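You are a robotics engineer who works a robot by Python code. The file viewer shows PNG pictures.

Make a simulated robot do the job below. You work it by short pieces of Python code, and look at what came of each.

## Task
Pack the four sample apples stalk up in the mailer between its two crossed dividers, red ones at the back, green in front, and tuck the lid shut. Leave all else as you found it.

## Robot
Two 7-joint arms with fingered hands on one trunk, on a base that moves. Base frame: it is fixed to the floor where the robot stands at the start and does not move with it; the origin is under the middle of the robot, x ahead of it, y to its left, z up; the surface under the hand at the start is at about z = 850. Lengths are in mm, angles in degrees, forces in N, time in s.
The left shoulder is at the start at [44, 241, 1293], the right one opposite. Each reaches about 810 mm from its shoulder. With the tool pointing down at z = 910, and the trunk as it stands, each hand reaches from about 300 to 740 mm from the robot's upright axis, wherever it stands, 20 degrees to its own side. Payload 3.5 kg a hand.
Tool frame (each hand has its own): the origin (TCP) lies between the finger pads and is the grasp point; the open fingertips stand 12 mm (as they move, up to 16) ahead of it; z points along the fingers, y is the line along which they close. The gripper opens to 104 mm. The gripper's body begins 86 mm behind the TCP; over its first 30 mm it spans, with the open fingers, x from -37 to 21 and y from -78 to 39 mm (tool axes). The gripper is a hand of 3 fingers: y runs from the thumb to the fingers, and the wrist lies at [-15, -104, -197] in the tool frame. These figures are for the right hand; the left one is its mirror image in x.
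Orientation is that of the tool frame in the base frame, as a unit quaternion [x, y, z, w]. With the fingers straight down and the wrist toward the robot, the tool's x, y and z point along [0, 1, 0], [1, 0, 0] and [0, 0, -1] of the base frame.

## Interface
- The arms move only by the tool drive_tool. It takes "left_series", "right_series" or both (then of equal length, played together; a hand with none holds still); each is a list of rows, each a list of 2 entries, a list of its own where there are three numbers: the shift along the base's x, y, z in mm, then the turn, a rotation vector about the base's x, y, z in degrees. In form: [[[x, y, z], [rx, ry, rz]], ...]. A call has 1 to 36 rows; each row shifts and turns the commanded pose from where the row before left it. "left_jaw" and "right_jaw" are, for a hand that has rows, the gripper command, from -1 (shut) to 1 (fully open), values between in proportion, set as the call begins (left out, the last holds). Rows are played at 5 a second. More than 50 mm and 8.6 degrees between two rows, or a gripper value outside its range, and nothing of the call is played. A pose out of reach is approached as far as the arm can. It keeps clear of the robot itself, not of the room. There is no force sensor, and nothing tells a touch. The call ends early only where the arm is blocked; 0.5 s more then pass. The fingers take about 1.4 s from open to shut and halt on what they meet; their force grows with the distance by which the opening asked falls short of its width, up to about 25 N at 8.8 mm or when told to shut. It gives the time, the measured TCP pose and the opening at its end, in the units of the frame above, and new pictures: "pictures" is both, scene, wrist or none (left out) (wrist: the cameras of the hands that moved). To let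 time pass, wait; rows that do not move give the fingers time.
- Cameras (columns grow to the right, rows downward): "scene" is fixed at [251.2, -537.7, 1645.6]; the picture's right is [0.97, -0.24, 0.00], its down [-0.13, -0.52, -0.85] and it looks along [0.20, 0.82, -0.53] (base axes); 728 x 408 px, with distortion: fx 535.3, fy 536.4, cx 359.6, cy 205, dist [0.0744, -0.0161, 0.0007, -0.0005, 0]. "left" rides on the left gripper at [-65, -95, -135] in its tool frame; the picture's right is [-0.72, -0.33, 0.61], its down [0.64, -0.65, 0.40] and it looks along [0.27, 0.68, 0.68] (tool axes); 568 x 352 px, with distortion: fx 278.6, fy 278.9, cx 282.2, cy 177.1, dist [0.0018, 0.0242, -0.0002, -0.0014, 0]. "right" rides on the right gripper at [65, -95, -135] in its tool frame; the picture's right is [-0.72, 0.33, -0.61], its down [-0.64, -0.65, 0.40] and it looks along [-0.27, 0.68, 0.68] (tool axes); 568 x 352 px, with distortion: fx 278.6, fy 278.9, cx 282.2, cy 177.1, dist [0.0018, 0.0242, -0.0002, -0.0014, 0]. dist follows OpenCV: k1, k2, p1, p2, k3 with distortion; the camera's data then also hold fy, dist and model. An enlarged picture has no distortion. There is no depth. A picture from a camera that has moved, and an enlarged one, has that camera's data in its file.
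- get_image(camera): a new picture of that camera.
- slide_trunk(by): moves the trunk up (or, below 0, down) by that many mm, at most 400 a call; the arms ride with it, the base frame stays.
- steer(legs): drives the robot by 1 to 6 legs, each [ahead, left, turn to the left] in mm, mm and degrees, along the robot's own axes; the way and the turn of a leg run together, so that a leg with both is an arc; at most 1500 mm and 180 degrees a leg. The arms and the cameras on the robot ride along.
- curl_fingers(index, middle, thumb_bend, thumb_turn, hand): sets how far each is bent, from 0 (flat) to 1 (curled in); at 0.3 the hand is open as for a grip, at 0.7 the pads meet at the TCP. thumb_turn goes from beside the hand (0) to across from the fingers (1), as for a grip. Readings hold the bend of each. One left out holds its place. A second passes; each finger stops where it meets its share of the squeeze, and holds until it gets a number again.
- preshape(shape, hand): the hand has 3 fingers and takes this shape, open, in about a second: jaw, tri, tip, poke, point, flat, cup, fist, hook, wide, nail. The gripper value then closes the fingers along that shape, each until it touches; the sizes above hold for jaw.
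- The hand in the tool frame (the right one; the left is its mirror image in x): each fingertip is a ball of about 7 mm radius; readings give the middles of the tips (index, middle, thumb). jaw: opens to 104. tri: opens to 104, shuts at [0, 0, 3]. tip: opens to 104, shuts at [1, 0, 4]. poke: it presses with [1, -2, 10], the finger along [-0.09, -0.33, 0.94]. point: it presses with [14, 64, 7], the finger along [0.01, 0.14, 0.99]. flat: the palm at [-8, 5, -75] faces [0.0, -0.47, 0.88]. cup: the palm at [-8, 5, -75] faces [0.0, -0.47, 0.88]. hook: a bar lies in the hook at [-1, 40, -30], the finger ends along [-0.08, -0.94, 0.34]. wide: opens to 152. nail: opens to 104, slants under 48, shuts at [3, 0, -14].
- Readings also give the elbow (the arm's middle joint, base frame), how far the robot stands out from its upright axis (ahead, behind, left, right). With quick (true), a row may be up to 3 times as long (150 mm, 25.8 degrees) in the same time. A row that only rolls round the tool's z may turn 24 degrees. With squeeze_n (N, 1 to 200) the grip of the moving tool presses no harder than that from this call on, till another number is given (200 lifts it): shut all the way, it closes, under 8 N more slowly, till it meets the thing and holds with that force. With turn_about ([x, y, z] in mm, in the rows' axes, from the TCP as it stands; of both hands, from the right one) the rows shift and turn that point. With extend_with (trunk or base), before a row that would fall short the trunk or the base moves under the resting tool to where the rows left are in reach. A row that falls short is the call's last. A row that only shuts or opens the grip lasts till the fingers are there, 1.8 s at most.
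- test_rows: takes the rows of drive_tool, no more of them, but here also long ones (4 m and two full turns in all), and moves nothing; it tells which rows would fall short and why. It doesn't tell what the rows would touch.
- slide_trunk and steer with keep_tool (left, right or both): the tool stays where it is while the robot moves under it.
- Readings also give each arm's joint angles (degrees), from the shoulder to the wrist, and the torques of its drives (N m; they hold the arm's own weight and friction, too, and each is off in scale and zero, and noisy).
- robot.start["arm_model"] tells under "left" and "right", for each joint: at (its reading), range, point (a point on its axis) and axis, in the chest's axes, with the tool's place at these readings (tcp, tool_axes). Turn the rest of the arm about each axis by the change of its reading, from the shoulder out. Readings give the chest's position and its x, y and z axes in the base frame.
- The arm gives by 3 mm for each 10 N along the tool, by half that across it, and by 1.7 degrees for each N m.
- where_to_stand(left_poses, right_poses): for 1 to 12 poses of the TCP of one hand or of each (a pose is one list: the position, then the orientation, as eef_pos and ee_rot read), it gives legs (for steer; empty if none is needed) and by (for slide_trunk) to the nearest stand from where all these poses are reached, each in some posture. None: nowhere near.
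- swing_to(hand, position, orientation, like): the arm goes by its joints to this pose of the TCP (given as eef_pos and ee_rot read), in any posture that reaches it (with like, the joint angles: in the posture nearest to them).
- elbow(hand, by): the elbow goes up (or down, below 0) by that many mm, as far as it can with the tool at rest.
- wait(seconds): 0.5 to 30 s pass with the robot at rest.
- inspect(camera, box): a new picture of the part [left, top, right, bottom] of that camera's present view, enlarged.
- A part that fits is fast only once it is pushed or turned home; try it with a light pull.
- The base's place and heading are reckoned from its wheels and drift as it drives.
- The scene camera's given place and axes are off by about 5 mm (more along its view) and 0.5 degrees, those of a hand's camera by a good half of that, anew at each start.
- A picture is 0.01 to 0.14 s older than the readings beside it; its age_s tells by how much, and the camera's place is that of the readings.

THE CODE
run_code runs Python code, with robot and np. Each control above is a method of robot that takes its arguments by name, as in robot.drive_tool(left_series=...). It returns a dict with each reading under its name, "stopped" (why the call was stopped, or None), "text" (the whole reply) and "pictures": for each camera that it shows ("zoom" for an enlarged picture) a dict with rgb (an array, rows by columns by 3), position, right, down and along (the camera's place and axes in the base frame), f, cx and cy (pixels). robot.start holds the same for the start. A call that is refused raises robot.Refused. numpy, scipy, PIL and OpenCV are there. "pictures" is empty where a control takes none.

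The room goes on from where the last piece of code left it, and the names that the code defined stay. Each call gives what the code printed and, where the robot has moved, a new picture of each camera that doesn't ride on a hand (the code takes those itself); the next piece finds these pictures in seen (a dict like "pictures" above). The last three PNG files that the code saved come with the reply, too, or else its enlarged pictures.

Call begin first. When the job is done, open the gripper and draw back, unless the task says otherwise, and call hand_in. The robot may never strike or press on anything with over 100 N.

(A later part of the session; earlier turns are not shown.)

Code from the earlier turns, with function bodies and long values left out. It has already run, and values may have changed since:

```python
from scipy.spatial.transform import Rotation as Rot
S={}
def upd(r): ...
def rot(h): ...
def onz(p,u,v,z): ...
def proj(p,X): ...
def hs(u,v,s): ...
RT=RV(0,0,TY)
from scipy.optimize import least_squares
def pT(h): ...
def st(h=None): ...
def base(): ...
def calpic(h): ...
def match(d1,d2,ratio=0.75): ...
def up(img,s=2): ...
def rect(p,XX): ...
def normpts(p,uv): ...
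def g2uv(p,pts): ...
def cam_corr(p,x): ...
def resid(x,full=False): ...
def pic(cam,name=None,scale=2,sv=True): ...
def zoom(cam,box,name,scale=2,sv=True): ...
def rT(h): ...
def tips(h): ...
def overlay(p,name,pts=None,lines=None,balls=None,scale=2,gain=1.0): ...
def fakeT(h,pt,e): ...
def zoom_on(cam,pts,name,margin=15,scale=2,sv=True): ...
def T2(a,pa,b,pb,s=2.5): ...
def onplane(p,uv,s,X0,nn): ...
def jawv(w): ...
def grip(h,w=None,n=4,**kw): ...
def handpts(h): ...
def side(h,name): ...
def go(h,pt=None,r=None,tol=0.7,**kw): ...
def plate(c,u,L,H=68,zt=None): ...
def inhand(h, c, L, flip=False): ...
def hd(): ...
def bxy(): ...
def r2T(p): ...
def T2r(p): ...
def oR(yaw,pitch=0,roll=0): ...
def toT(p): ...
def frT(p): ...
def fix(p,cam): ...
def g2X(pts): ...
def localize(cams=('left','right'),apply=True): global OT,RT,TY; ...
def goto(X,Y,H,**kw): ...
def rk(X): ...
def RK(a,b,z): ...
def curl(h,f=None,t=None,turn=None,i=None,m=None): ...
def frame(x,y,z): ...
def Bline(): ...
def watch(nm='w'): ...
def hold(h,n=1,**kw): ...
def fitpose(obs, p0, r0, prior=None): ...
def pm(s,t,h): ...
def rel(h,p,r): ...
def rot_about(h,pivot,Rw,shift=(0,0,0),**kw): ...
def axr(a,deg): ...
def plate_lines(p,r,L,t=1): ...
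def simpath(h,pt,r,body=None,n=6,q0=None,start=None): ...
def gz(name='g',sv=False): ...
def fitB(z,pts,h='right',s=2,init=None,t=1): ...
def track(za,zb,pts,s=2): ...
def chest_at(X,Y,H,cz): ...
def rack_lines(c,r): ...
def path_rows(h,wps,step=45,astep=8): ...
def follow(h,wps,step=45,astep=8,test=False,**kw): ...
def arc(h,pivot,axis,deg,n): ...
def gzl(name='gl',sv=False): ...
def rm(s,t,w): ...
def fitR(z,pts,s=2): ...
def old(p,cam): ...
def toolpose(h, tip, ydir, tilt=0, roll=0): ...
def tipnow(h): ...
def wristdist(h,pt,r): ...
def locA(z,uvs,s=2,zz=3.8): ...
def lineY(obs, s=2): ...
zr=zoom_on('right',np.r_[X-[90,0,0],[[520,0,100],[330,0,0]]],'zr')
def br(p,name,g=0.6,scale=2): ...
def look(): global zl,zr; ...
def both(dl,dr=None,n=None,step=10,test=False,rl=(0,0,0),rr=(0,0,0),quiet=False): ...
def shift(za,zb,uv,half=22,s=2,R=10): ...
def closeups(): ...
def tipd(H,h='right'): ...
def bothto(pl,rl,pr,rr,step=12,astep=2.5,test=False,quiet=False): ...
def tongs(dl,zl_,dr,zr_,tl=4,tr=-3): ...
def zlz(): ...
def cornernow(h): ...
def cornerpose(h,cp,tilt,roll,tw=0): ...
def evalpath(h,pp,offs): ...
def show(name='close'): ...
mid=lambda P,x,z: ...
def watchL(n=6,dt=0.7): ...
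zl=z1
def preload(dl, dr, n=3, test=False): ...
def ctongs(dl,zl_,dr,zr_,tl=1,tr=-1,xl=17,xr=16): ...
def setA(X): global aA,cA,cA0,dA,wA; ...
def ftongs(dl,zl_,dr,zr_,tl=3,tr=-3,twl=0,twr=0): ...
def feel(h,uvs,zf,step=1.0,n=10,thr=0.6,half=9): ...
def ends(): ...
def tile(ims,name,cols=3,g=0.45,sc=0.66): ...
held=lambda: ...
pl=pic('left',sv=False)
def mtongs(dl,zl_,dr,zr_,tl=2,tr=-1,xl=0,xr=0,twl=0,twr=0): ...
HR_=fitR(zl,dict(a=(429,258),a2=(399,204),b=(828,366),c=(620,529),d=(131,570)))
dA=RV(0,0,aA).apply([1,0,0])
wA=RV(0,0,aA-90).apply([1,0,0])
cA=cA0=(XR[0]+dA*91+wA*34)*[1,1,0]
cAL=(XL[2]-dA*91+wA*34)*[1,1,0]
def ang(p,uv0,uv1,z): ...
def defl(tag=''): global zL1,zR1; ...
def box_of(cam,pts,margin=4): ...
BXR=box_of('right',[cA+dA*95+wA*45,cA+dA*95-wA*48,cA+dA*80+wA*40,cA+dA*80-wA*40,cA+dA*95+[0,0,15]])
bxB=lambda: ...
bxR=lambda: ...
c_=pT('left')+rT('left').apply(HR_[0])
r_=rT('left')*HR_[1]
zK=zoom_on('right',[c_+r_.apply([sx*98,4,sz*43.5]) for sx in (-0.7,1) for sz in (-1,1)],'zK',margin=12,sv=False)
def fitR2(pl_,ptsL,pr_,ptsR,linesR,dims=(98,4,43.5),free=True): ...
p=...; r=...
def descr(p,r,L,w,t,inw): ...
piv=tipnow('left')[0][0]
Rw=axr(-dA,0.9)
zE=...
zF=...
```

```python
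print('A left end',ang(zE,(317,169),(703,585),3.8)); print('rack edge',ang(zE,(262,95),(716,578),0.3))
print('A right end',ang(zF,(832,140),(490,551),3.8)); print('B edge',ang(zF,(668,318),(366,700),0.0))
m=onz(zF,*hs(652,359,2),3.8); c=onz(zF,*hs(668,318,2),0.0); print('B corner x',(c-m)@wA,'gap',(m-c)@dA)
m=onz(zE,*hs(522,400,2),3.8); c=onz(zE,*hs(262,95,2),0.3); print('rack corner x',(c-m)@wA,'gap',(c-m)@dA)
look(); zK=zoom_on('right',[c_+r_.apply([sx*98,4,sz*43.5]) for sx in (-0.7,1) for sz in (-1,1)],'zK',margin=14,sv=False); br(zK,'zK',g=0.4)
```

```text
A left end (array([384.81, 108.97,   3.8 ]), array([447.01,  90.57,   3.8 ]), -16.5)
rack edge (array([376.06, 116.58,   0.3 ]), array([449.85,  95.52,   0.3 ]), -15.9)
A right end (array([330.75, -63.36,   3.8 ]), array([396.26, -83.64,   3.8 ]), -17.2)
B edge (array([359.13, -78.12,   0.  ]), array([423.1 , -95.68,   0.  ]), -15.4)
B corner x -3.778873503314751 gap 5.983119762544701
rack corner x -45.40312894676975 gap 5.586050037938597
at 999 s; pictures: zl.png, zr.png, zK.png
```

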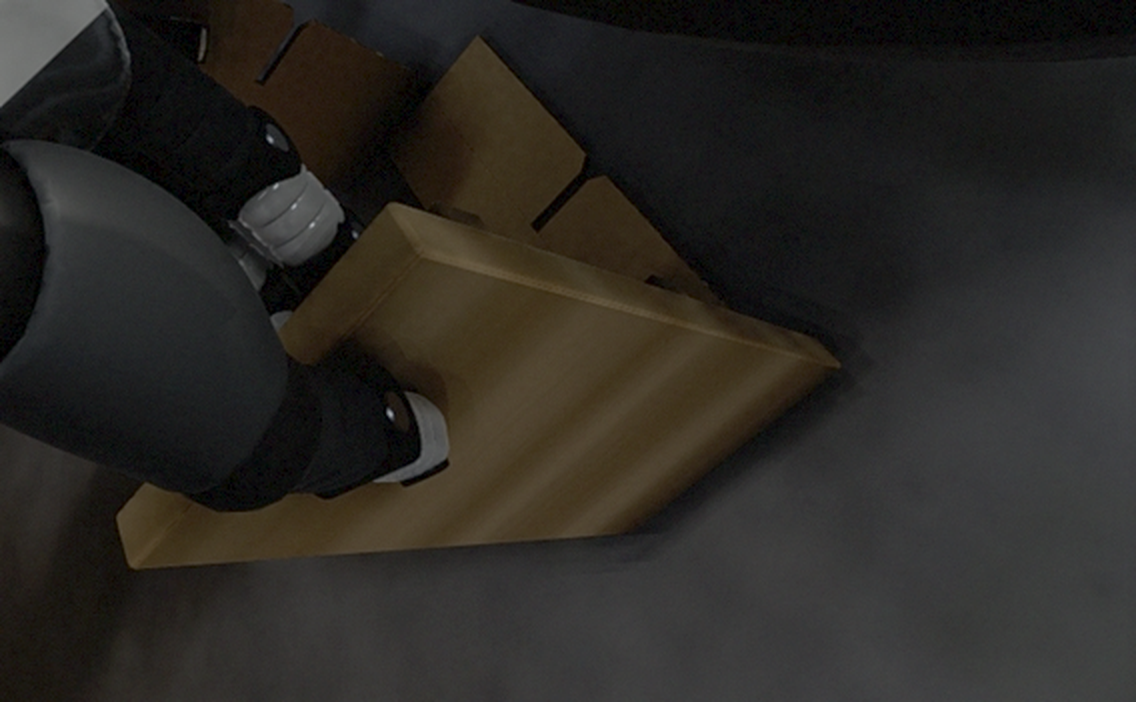

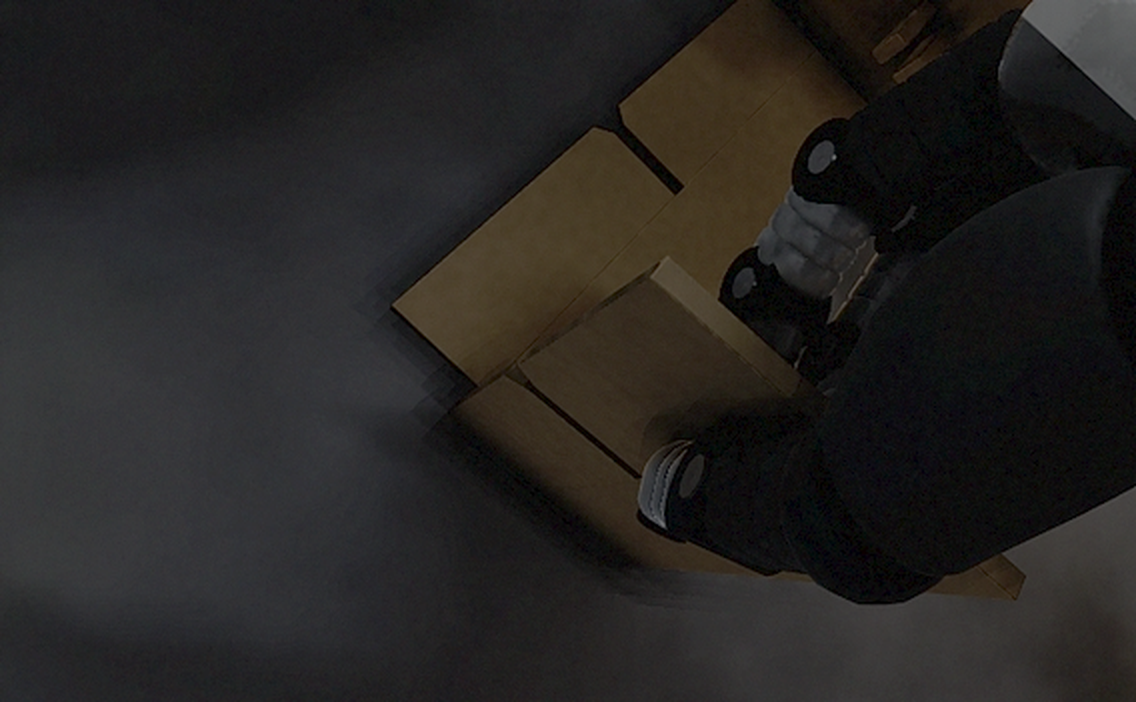

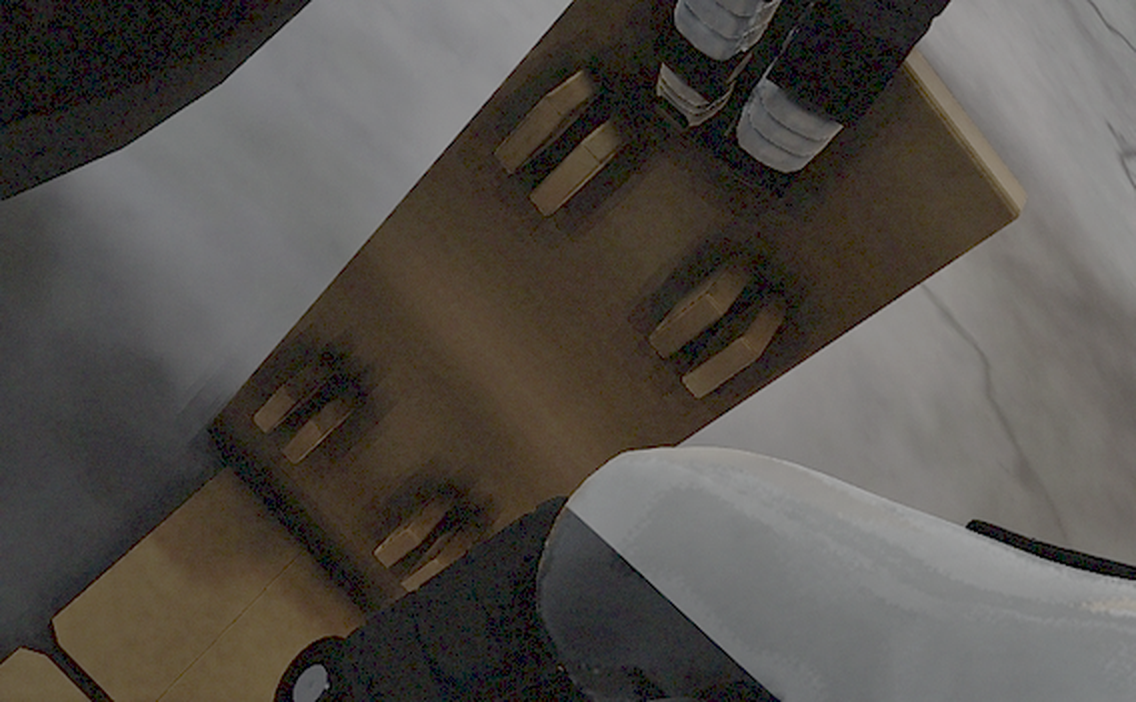

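```python
both([0,0,1.6],[0,0,2.0],quiet=True)
piv=cornernow('right'); Rw=axr([0,0,1.],-6.5)
both([0,0,0],piv+Rw.apply(pT('right')-piv)-pT('right')+wA*3.2,n=4,rr=Rw.as_rotvec(degrees=True),quiet=True)
zL0=zlz(); zR0=gz(); defl('0')
both(-dA*6,dA*6,step=3,quiet=True); defl('in')
preload(5.0,5.0,n=7); defl('turn')
both(-dA*1.0,dA*1.0,quiet=True); defl('load')
both([0,0,-1.2],[0,0,-1.4],n=2,quiet=True); defl('seat'); print(S['left_joint torques'],S['right_joint torques'])
both([0,0,-0.8],[0,0,-0.8],n=1,quiet=True); defl('seat'); print(S['left_joint torques'],S['right_joint torques']); st()
IB=[bxB()];IR=[bxR()]
for k in range(3):
    both([0,0,1.3],n=1,quiet=True); defl('up')
IB.append(bxB()); IR.append(bxR())
both([0,0,10],n=5,quiet=True); defl('13'); IB.append(bxB()); IR.append(bxR())
for k in range(3):
    upd(robot.wait(seconds=2)); defl('w'); IB.append(bxB()); IR.append(bxR())
tile(IB,'c0'); tile(IR,'c1')
```

```text
0 t 1000.9 gap 15.0 z [3.8 4.5] L [ 0.07 -0.04  0.99] [-0.01 -0.07  1.  ] R [-0.   -0.    0.97] [-0.02 -0.01  0.92] 0.61
in t 1001.8 gap 1.4 z [4.7 2.6] L [ 0.01 -0.14  0.96] [-0.08 -0.09  0.99] R [-0.02  0.01  0.92] [0.01 0.06 0.72] 0.61
turn t 1003.7 gap -24.8 z [6.1 3.7] L [-6.2  -7.95  0.93] [-2.18 -7.13  0.96] R [-0.68  7.68  0.59] [ 1.07 -1.87  0.58] 0.6
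load t 1004.2 gap -25.9 z [5.4 4.7] L [-6.38 -7.99  0.94] [-2.3  -7.29  0.95] R [-2.83  5.56  0.7 ] [ 1.01 -2.97  0.65] 0.61
seat t 1004.9 gap -26.4 z [5.3 4.5] L [-6.65 -8.33  0.93] [-2.77 -8.12  0.95] R [-3.16  5.86  0.72] [ 1.71 -2.98  0.59] 0.6
[3.93, -2.93, -0.55, 2.73, 0.41, -0.51, 0.06] [3.46, -0.75, -0.66, 0.16, 0.28, 0.42, 0.25]
seat t 1005.3 gap -26.9 z [4.5 3.3] L [-7.9  -8.32  0.95] [-3.06 -7.9   0.96] R [ 2.34 11.83  0.59] [ 2.67 -2.93  0.58] 0.6
[3.26, -1.51, -1.01, 2.59, 0.14, -0.29, 0.09] [2.63, -1.07, -0.32, -0.53, 0.29, 0.36, 0.19]
left T [407.1 106.2 174.5] ypr [-108.7    1.9   10.7] w 8.1 q [33, 4, -59, 41, 81, -29, -124] elb [311. 337. 597.] stop None
right T [396.4 -72.9 121.5] ypr [75.4 -5.   3.6] w 5.8 q [33, 4, -13, 13, -92, 34, 38] elb [ 346. -154.  598.] stop None
up t 1006.0 gap -25.9 z [4.9 3.6] L [-7.21 -7.99  0.95] [-2.17 -7.21  0.96] R [-3.06  6.06  0.7 ] [ 2.36 -3.36  0.52] 0.6
up t 1006.7 gap -25.2 z [6.6 5. ] L [-7.04 -8.1   0.95] [-2.24 -8.17  0.95] R [-1.2   7.28  0.62] [ 1.71 -2.07  0.6 ] 0.6
up t 1007.2 gap -25.1 z [8.6 5. ] L [-7.13 -8.11  0.94] [-2.27 -7.98  0.96] R [-1.15  7.14  0.59] [ 1.73 -2.04  0.6 ] 0.6
13 t 1008.7 gap -26.7 z [18.  15.8] L [-7.41 -8.62  0.95] [-2.24 -8.05  0.94] R [-1.01  6.97  0.59] [ 1.02 -2.59  0.44] 0.6
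w t 1010.8 gap -27.9 z [18.  15.9] L [-7.58 -9.02  0.95] [-2.17 -8.19  0.95] R [-0.96  7.02  0.6 ] [ 1.03 -2.63  0.44] 0.6
w t 1012.8 gap -27.9 z [18.  15.9] L [-7.52 -9.01  0.95] [-2.18 -8.19  0.95] R [-1.07  7.07  0.6 ] [ 1.6  -2.14  0.44] 0.6
w t 1014.8 gap -27.9 z [18.  15.9] L [-7.45 -8.67  0.95] [-2.19 -8.13  0.95] R [-1.05  7.07  0.59] [ 0.97 -2.69  0.45] 0.6
at 1015 s; pictures: scene, c0.png, c1.png
```

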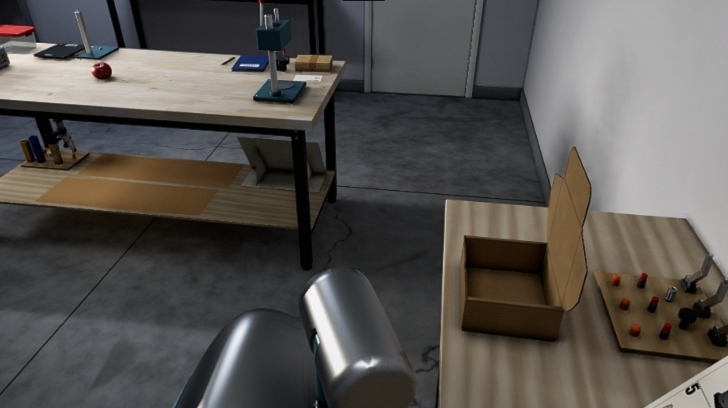

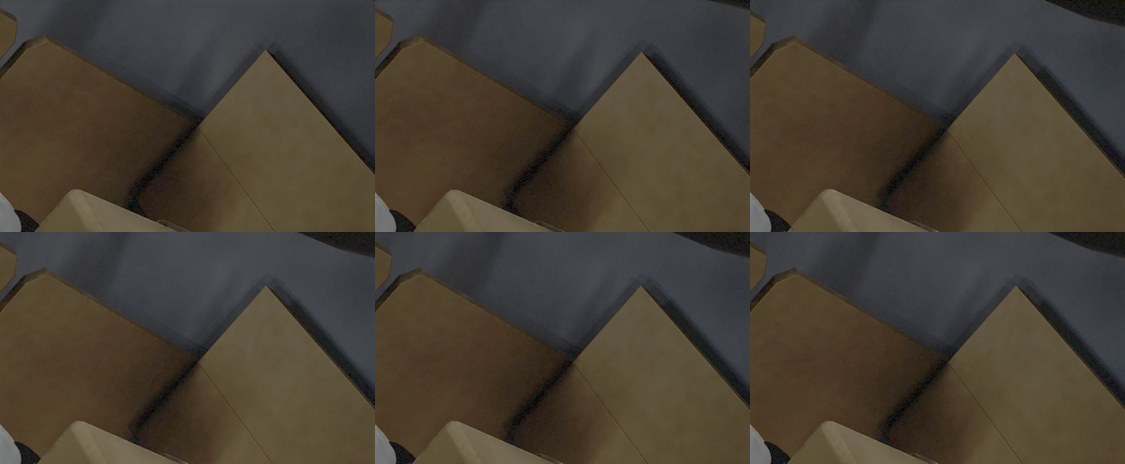

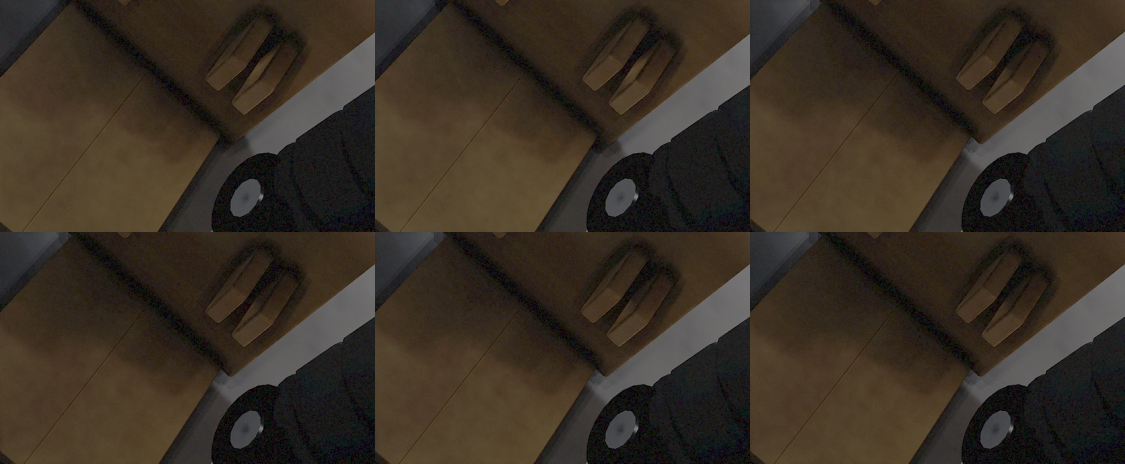

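```python
k=1/0.66
for i in (0,1,3,4,5):
    print(i,'A far-left',shift(IR[2],IR[i],(215*k,138*k),half=14,s=1,R=12),'blocks',shift(IR[2],IR[i],(225*k,85*k),half=20,s=1,R=12),'seam',shift(IR[2],IR[i],(135*k,90*k),half=25,s=1,R=12),'| A near-right',shift(IB[2],IB[i],(265*k,60*k),half=18,s=1,R=12),'B mouth',shift(IB[2],IB[i],(40*k,45*k),half=18,s=1,R=12))
br(IR[0],'g0',g=0.4); br(IR[5],'g1',g=0.4)
print(wristdist('left',pT('left')+[200,40,212],rot('left')),wristdist('right',pT('right')+[200,40,212],rot('right')))
```

```text
0 A far-left [-12.    -7.76   0.72] blocks [-1.11  0.9   0.95] seam [  5.92 -10.1    0.78] | A near-right [ 1.19 -4.98  0.99] B mouth [ 1.07 -2.13  0.74]
1 A far-left [-12.    -7.4    0.73] blocks [2.12 1.1  0.96] seam [ 7.88 -7.17  0.78] | A near-right [ 2.68 -1.66  0.98] B mouth [-2.86  0.01  0.78]
3 A far-left [-0.75  1.02  0.94] blocks [-0.62  1.4   0.9 ] seam [0.09 0.18 0.75] | A near-right [2.16 0.69 0.98] B mouth [2.39 0.32 0.91]
4 A far-left [-0.71  1.1   0.93] blocks [-0.59  1.41  0.91] seam [0.14 0.22 0.75] | A near-right [2.17 0.71 0.98] B mouth [2.26 0.31 0.91]
5 A far-left [-0.72  1.02  0.94] blocks [-0.64  1.35  0.91] seam [0.12 0.13 0.74] | A near-right [2.1  0.72 0.98] B mouth [2.22 0.29 0.91]
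468.48871710151866 463.9445126520187
at 1015 s; pictures: g0.png, g1.png
```

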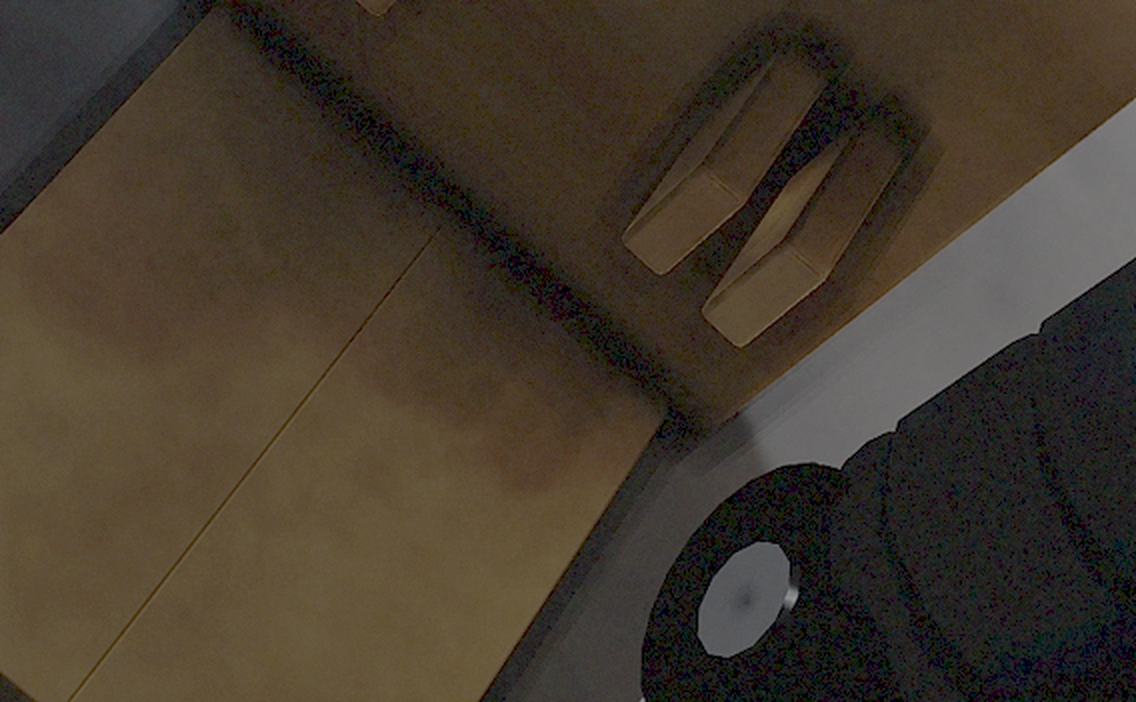

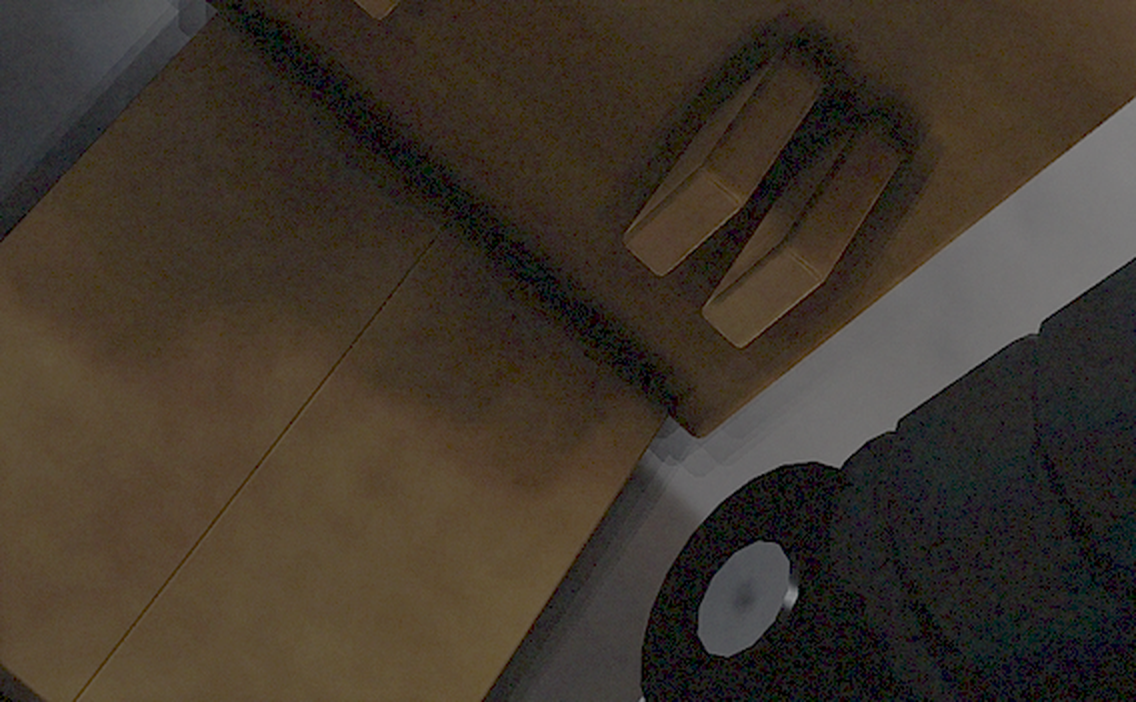

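```python
def smooth(d,n):
    w=np.minimum(np.minimum(np.arange(1,n+1),np.arange(n,0,-1)),3).astype(float); w/=w.sum()
    rows=[[RT.apply(np.array(d,float)*x).tolist(),[0,0,0]] for x in w]
    res=upd(robot.drive_tool(left_series=rows,right_series=rows))
    bad=[l for l in res['text'].split('\n') if 'reach' in l]
    if bad or res['stopped']: print('!!',bad,res['stopped'])
BXR2=[BXR[0]-8,BXR[1]-10,BXR[2]-4,BXR[3]-6]
bxR=lambda: zoom('right',BXR2,'y',sv=False)
IB=[bxB()];IR=[bxR()]
smooth([12,0,55],16); defl('a'); IB.append(bxB()); IR.append(bxR())
smooth([15,0,55],16); defl('b'); IB.append(bxB()); IR.append(bxR())
tile(IB,'c0',cols=2,sc=1); tile(IR,'c1',cols=2,sc=1); st()
```

```text
a t 1018.3 gap -26.6 z [72.9 70.4] L [-7.18 -9.07  0.94] [-1.9  -8.3   0.95] R [-0.82  6.78  0.59] [ 1.01 -2.13  0.6 ] 0.6
b t 1021.9 gap -26.2 z [125.3 124.5] L [-7.37 -8.95  0.93] [-11.33   8.98   0.82] R [11.76 18.    0.51] [11.96 -8.01  0.45] 0.6
left T [434.3 108.6 295.3] ypr [-108.7    1.9   10.8] w 8.1 q [31, 21, -61, 87, 50, -44, -78] elb [297. 422. 608.] stop None
right T [423.7 -71.7 242.7] ypr [75.5 -4.7  3.6] w 5.5 q [8, 23, -23, 84, -127, 44, 105] elb [ 225. -251.  620.] stop None
at 1022 s; pictures: scene, c0.png, c1.png
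```

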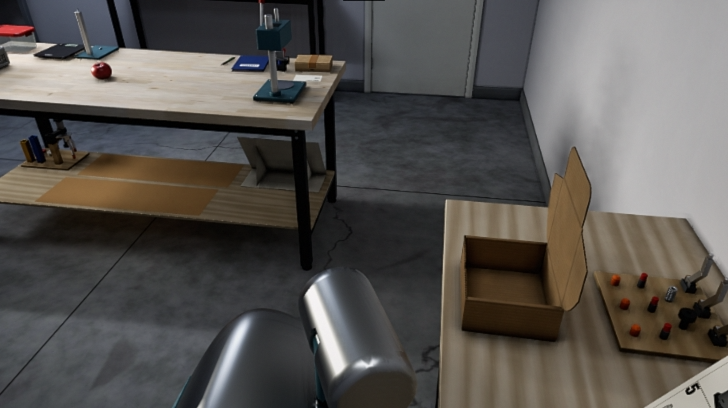

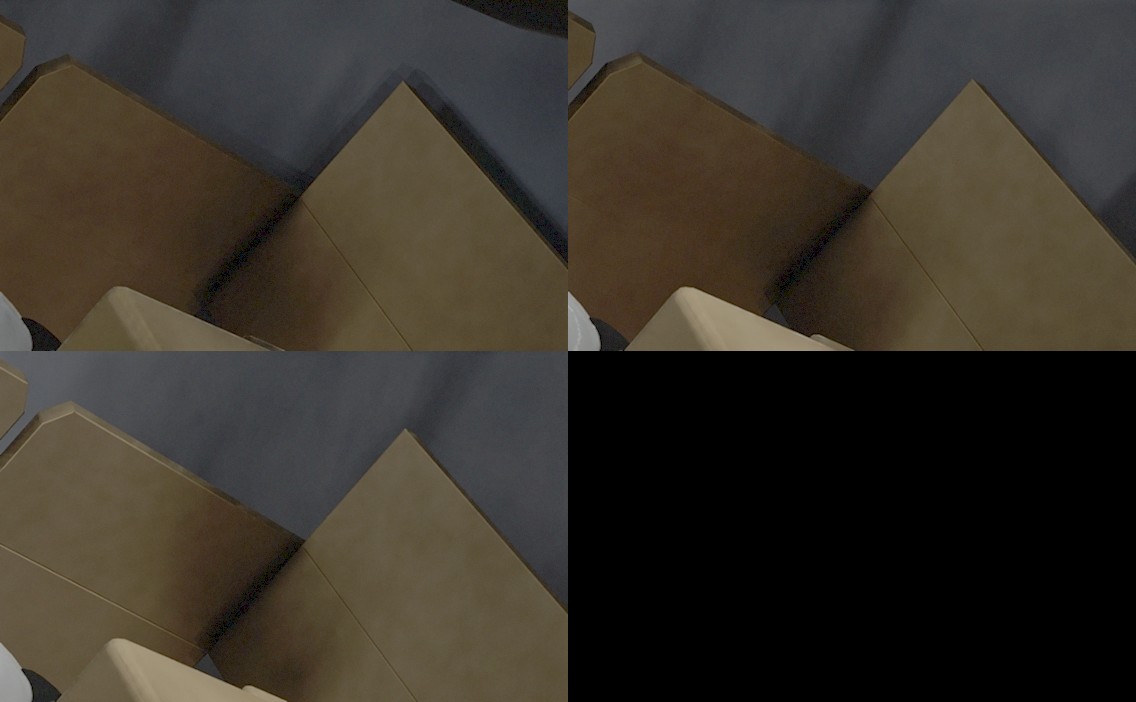

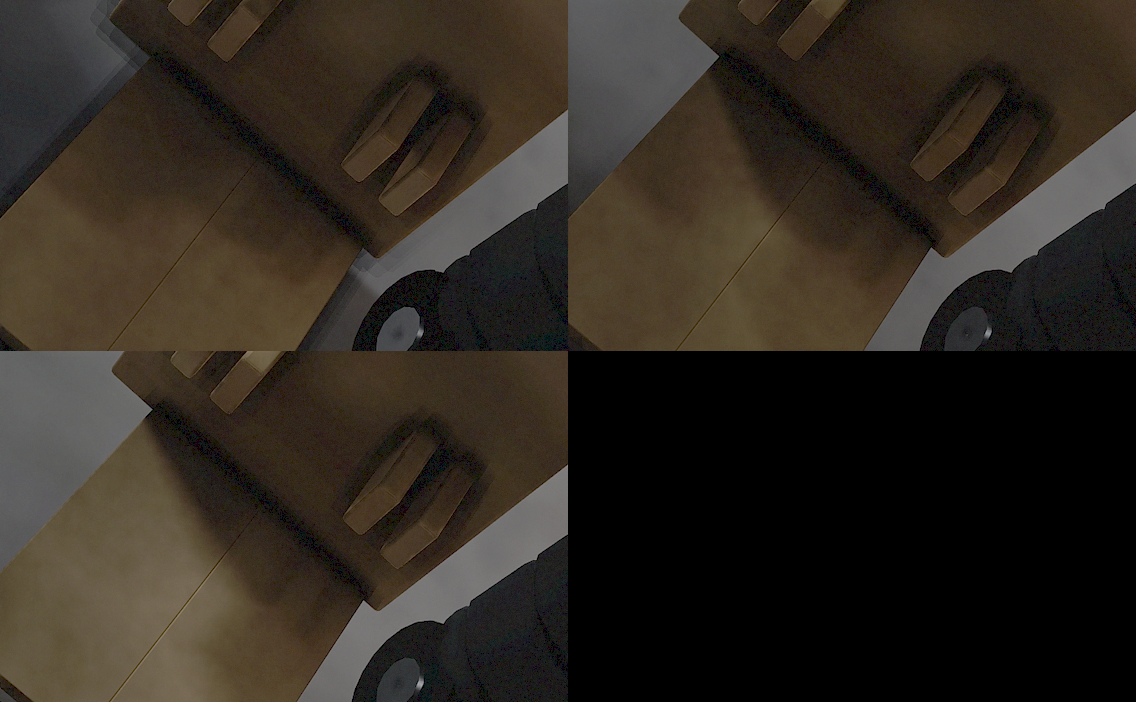

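```python
print('shelf edge',onz(pl,*hs(645,585,2),224),onz(pl,*hs(745,700,2),224)); print('rack',tipnow('left')[0])
smooth([12,0,60],17); IB=[IB[0],bxB()]; IR=[IR[0],bxR()]
smooth([15,0,60],17); IB.append(bxB()); IR.append(bxR()); defl('top')
tile(IB,'c0',cols=2,sc=1); tile(IR,'c1',cols=2,sc=1); st(); print('rack',tipnow('left')[0])
```

```text
shelf edge [555.77  -5.53 224.  ] [549.26  86.53 224.  ]
rack [[438.19  92.72 125.34]
 [396.58 105.37 124.58]
 [479.81  80.06 126.1 ]]
top t 1029.6 gap -25.6 z [247.6 245.5] L [-7.19 -9.02  0.94] [-1.67 -8.23  0.93] R [ 6.08 13.04  0.55] [ 9.68 -9.72  0.42] 0.6
left T [460.9 107.1 417.6] ypr [-108.8    1.9   10.8] w 8.1 q [35, 26, -57, 112, 46, -63, -60] elb [316. 452. 617.] stop None
right T [449.2 -73.4 363.7] ypr [75.5 -4.7  3.6] w 5.5 q [4, 30, -18, 113, -134, 61, 125] elb [ 215. -289.  645.] stop None
rack [[464.78  91.28 247.64]
 [423.2  104.02 246.88]
 [506.37  78.55 248.39]]
at 1030 s; pictures: scene, c0.png, c1.png
```

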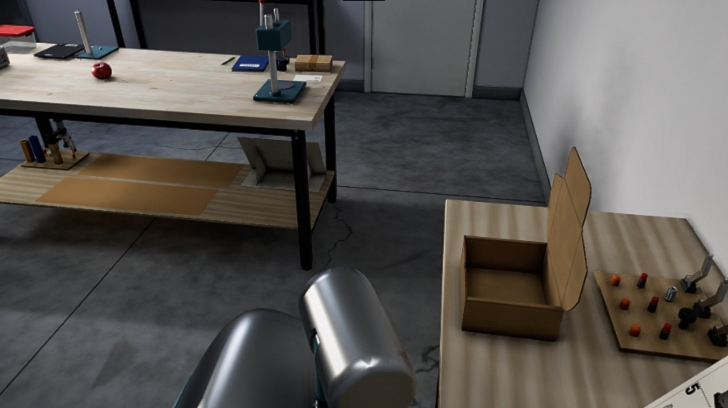

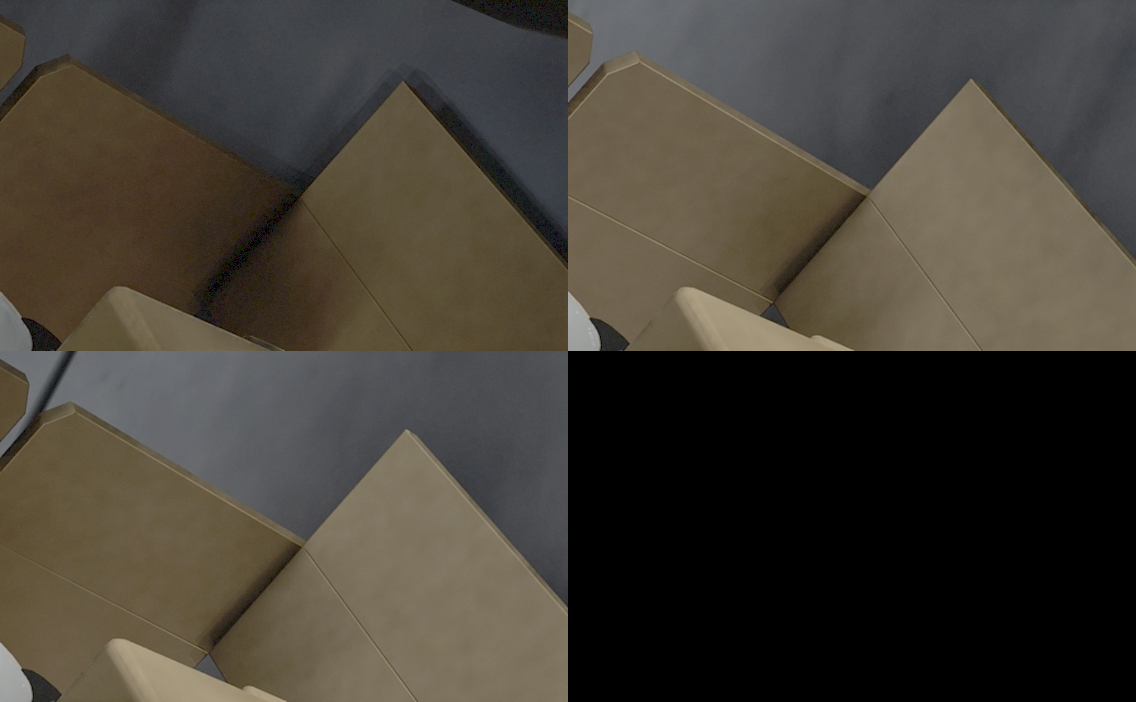

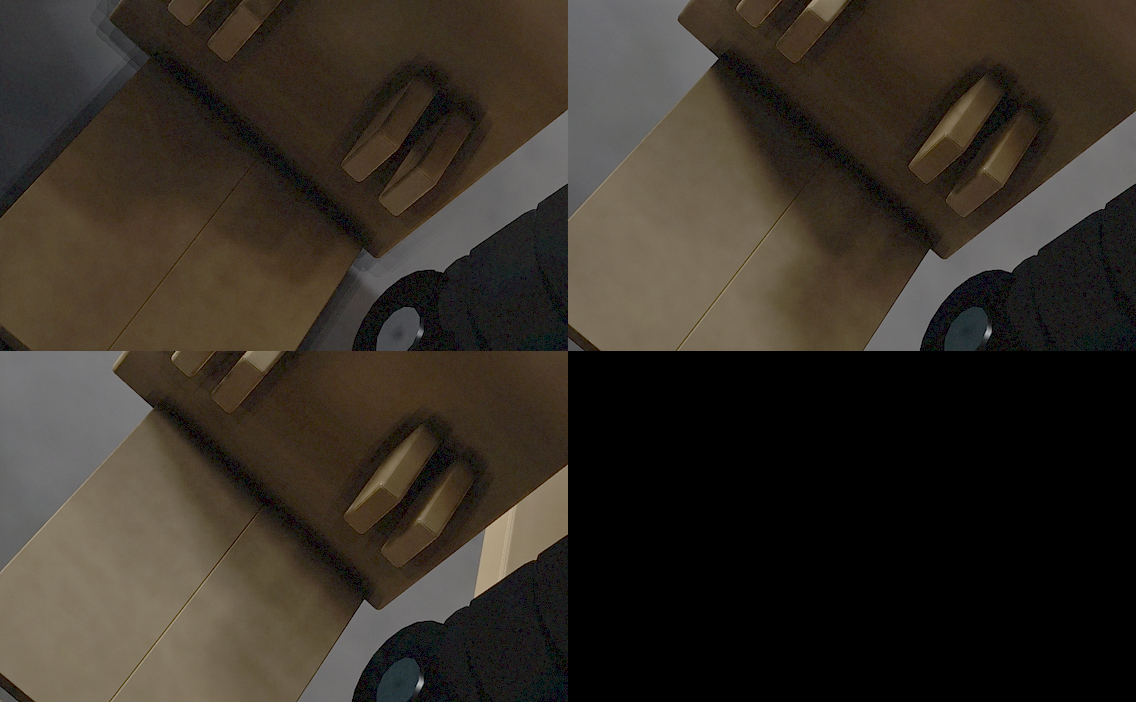

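```python
smooth([90,0,-2],24); IB=[IB[0],bxB()]; IR=[IR[0],bxR()]
smooth([88,0,-6],24); IB.append(bxB()); IR.append(bxR()); defl('over')
tile(IB,'c0',cols=2,sc=1); st(); print('rack',tipnow('left')[0])
pr=pic('right',sv=False); br(pr,'right',g=0.6)
```

```text
over t 1039.8 gap -26.1 z [237.7 237.2] L [-7.19 -9.22  0.92] [-12.78  -0.02   0.7 ] R [13.67 18.    0.45] [11.76 -7.98  0.4 ] 0.6
left T [639.7 107.8 407.7] ypr [-108.8    1.9   10.8] w 8.1 q [58, 12, -52, 74, 66, -65, -81] elb [434. 387. 646.] stop None
right T [628.8 -72.4 355.4] ypr [75.5 -4.7  3.6] w 5.5 q [38, 22, -21, 81, -126, 69, 116] elb [ 369. -237.  622.] stop None
rack [[643.62  91.9  237.74]
 [602.04 104.64 236.98]
 [685.21  79.17 238.49]]
at 1040 s; pictures: scene, c0.png, right.png
```

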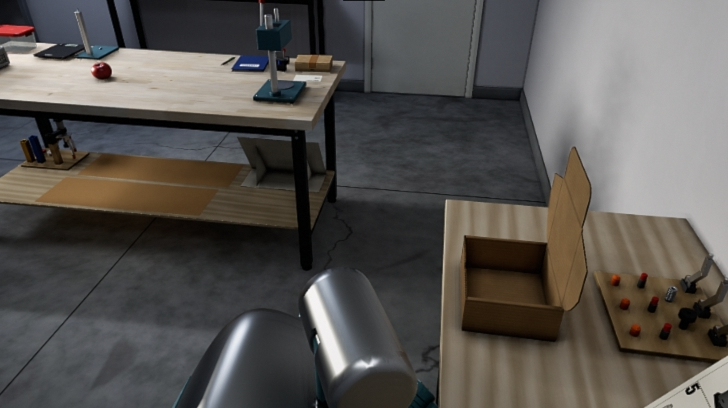

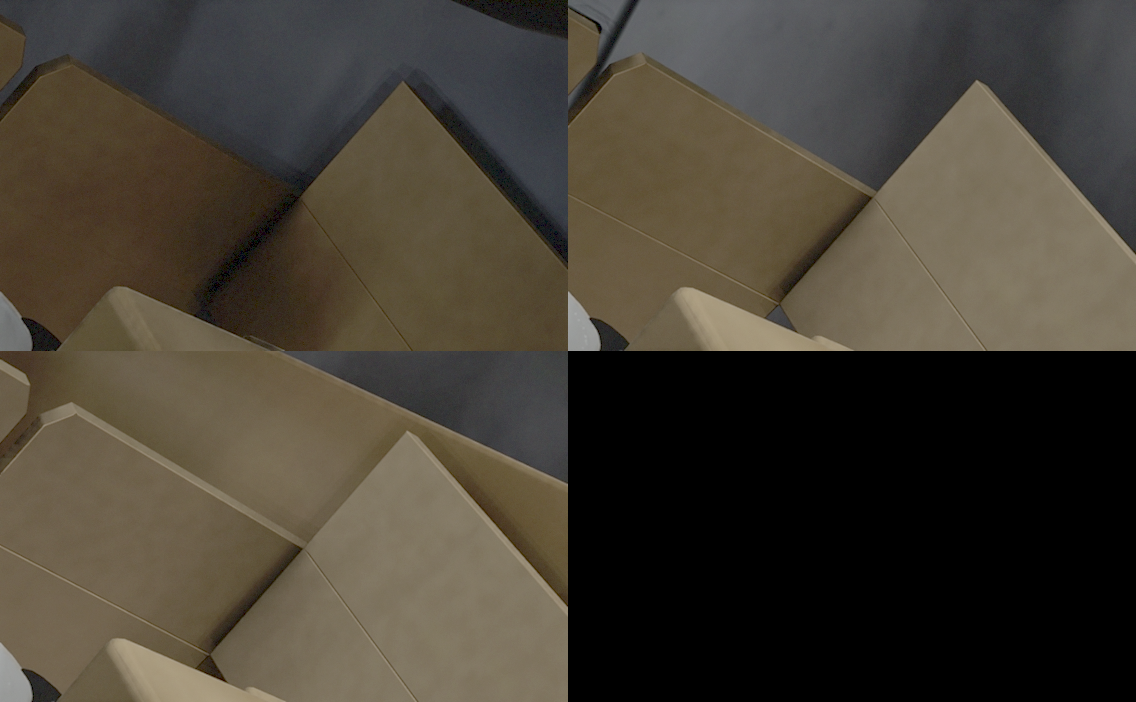

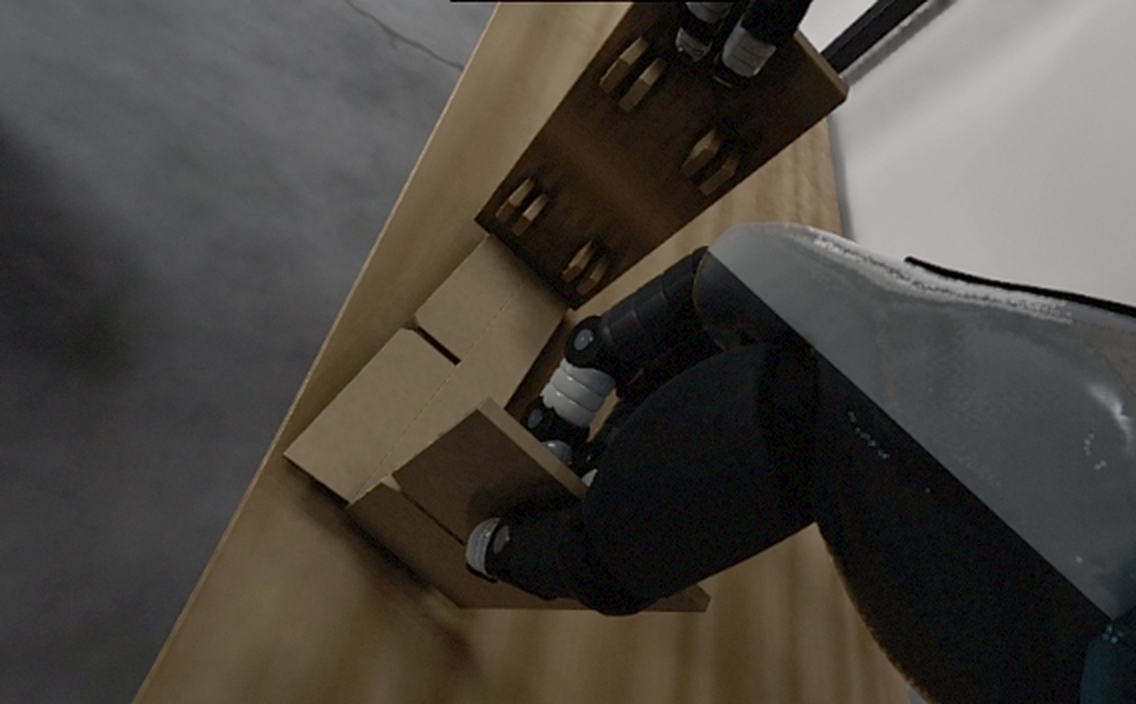

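```python
smooth([6,0,-10.5],6); print(tipnow('left')[0][:,2],cornernow('right'),S['left_joint torques'],S['right_joint torques'])
preload(-5,-5,n=7); both(dA*12+[0,0,1],-dA*12+[0,0,1],n=4,quiet=True)
both([0,0,35],n=5,quiet=True); st()
pr=pic('right',sv=False); br(pr,'right',g=0.6); pl=pic('left',sv=False); br(pl,'left',g=0.6)
```

```text
[226.34 225.58 227.09] [607.71 -62.69 224.92] [11.42, -2.11, 1.92, 4.59, 0.69, 0.26, 0.12] [9.07, 1.72, 1.56, 4.03, 0.75, -0.43, 0.17]
left T [647.4 118.9 433.4] ypr [-108.6   -3.1   10.9] w 7.7 q [60, 14, -52, 80, 61, -69, -74] elb [446. 394. 656.] stop None
right T [631.9 -84.1 378.5] ypr [75.6 -9.9  3.9] w 5.2 q [39, 24, -22, 86, -130, 75, 124] elb [ 378. -250.  627.] stop None
at 1046 s; pictures: scene, right.png, left.png
```

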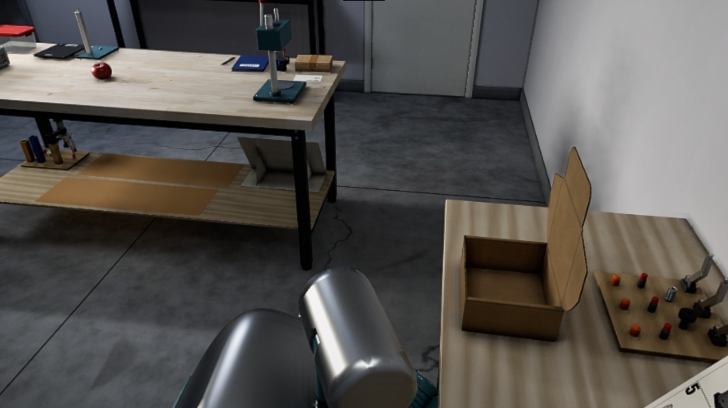

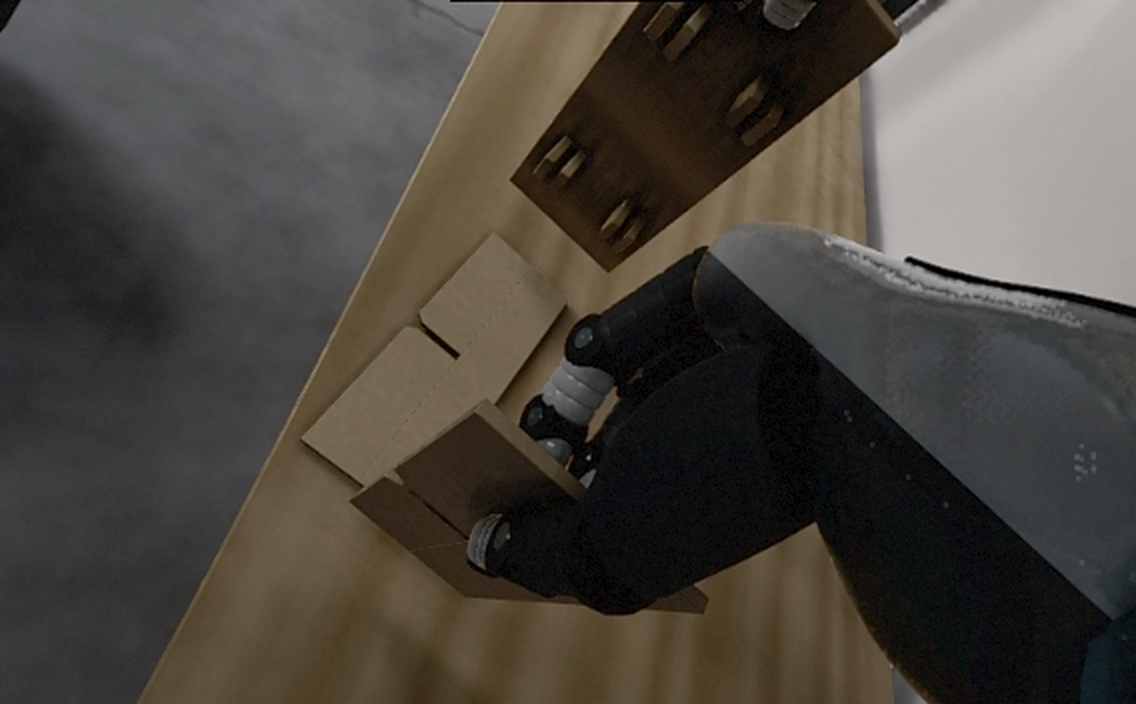

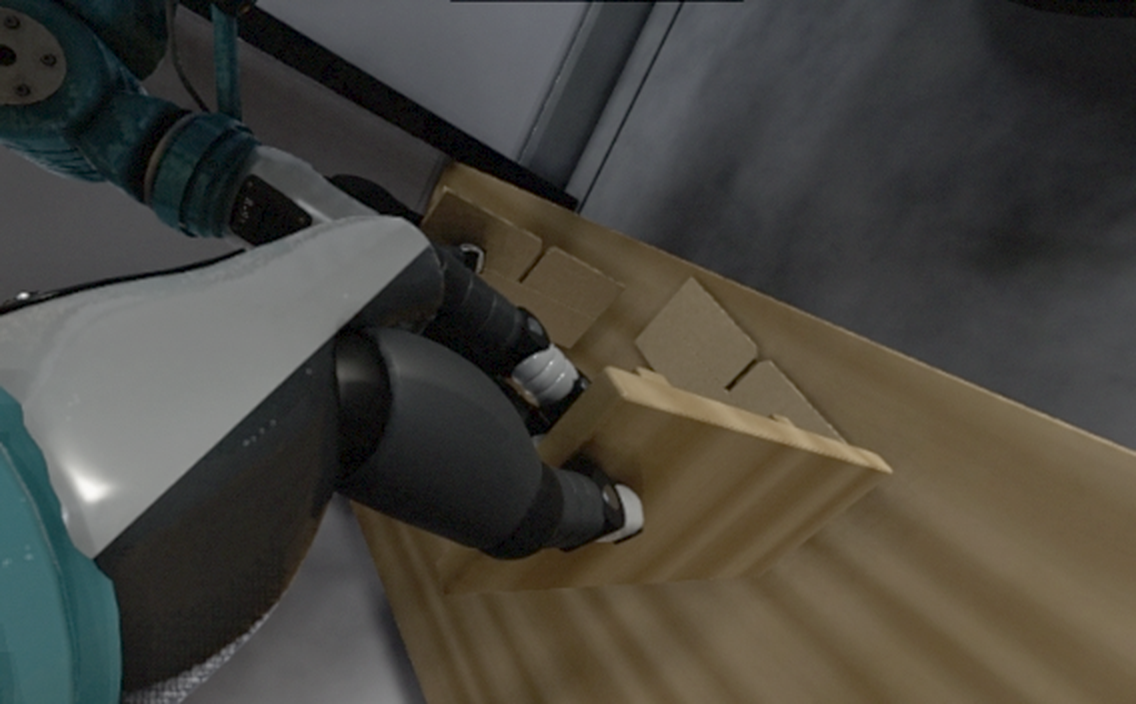

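```python
XS=locA(pr,[(301,439),(492,234),(567,306)],zz=227.5); d=XS[1]-XS[0]; aS=float(np.degrees(np.arctan2(d[1],d[0]))); cS=(XS[0]+XS[2])/2; print('A on shelf',cS,aS)
both([-160,50,50],[-160,-40,90],n=12,quiet=True); st()
goto(-170,110,2.6); st()
for by in (200,188):
    r=upd(robot.slide_trunk(by=by)); print(r['stopped']); base(); st()
look()
```

```text
[[571.   -63.38 227.5 ]
 [623.38 106.52 227.5 ]
 [689.78  83.36 227.5 ]]
A on shelf [630.39   9.99 227.5 ] 72.86696875563297
left T [488.4 171.2 483.7] ypr [-108.6   -3.1   10.9] w 7.7 q [42, 35, -53, 125, 52, -73, -54] elb [346. 497. 650.] stop None
right T [ 470.8 -124.6  469.6] ypr [75.6 -9.8  3.8] w 5.2 q [5, 40, -7, 131, -126, 79, 138] elb [ 234. -336.  674.] stop None
base T [-169.08  109.95] 2.436513655314986 out [459.0, 240.0, 469.0, 508.0] chest z 907.5
left T [222.  192.1 482.5] ypr [-108.6   -3.1   10.9] w 7.7 q [42, 35, -53, 126, 52, -73, -54] elb [ 79. 518. 648.] stop None
right T [ 204.7 -102.3  470.1] ypr [75.6 -9.8  3.8] w 5.2 q [5, 40, -7, 131, -126, 79, 138] elb [ -30. -315.  674.] stop None
None
base T [-169.62  109.93] 2.436513655314986 out [461.0, 240.0, 458.0, 483.0] chest z 1104.9
left T [221.8 191.1 683.2] ypr [-108.6   -2.9   10.8] w 7.7 q [44, 34, -59, 108, 66, -67, -60] elb [ 62. 511. 884.] stop None
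right T [ 204.4 -103.   668.8] ypr [75.6 -9.9  3.9] w 5.2 q [10, 35, -13, 116, -124, 85, 135] elb [ -39. -287.  850.] stop None
None
base T [-169.62  109.93] 2.436513655314986 out [461.0, 240.0, 440.0, 486.0] chest z 1293.3
left T [222.8 191.8 870.3] ypr [-108.6   -3.1   11. ] w 7.7 q [41, 29, -59, 96, 71, -68, -67] elb [  35.  489. 1079.] stop None
right T [ 204.7 -102.1  855.9] ypr [75.6 -9.9  3.9] w 5.2 q [14, 36, -21, 104, -120, 82, 134] elb [ -37. -290. 1048.] stop None
at 1057 s; pictures: scene, zl.png, zr.png
```

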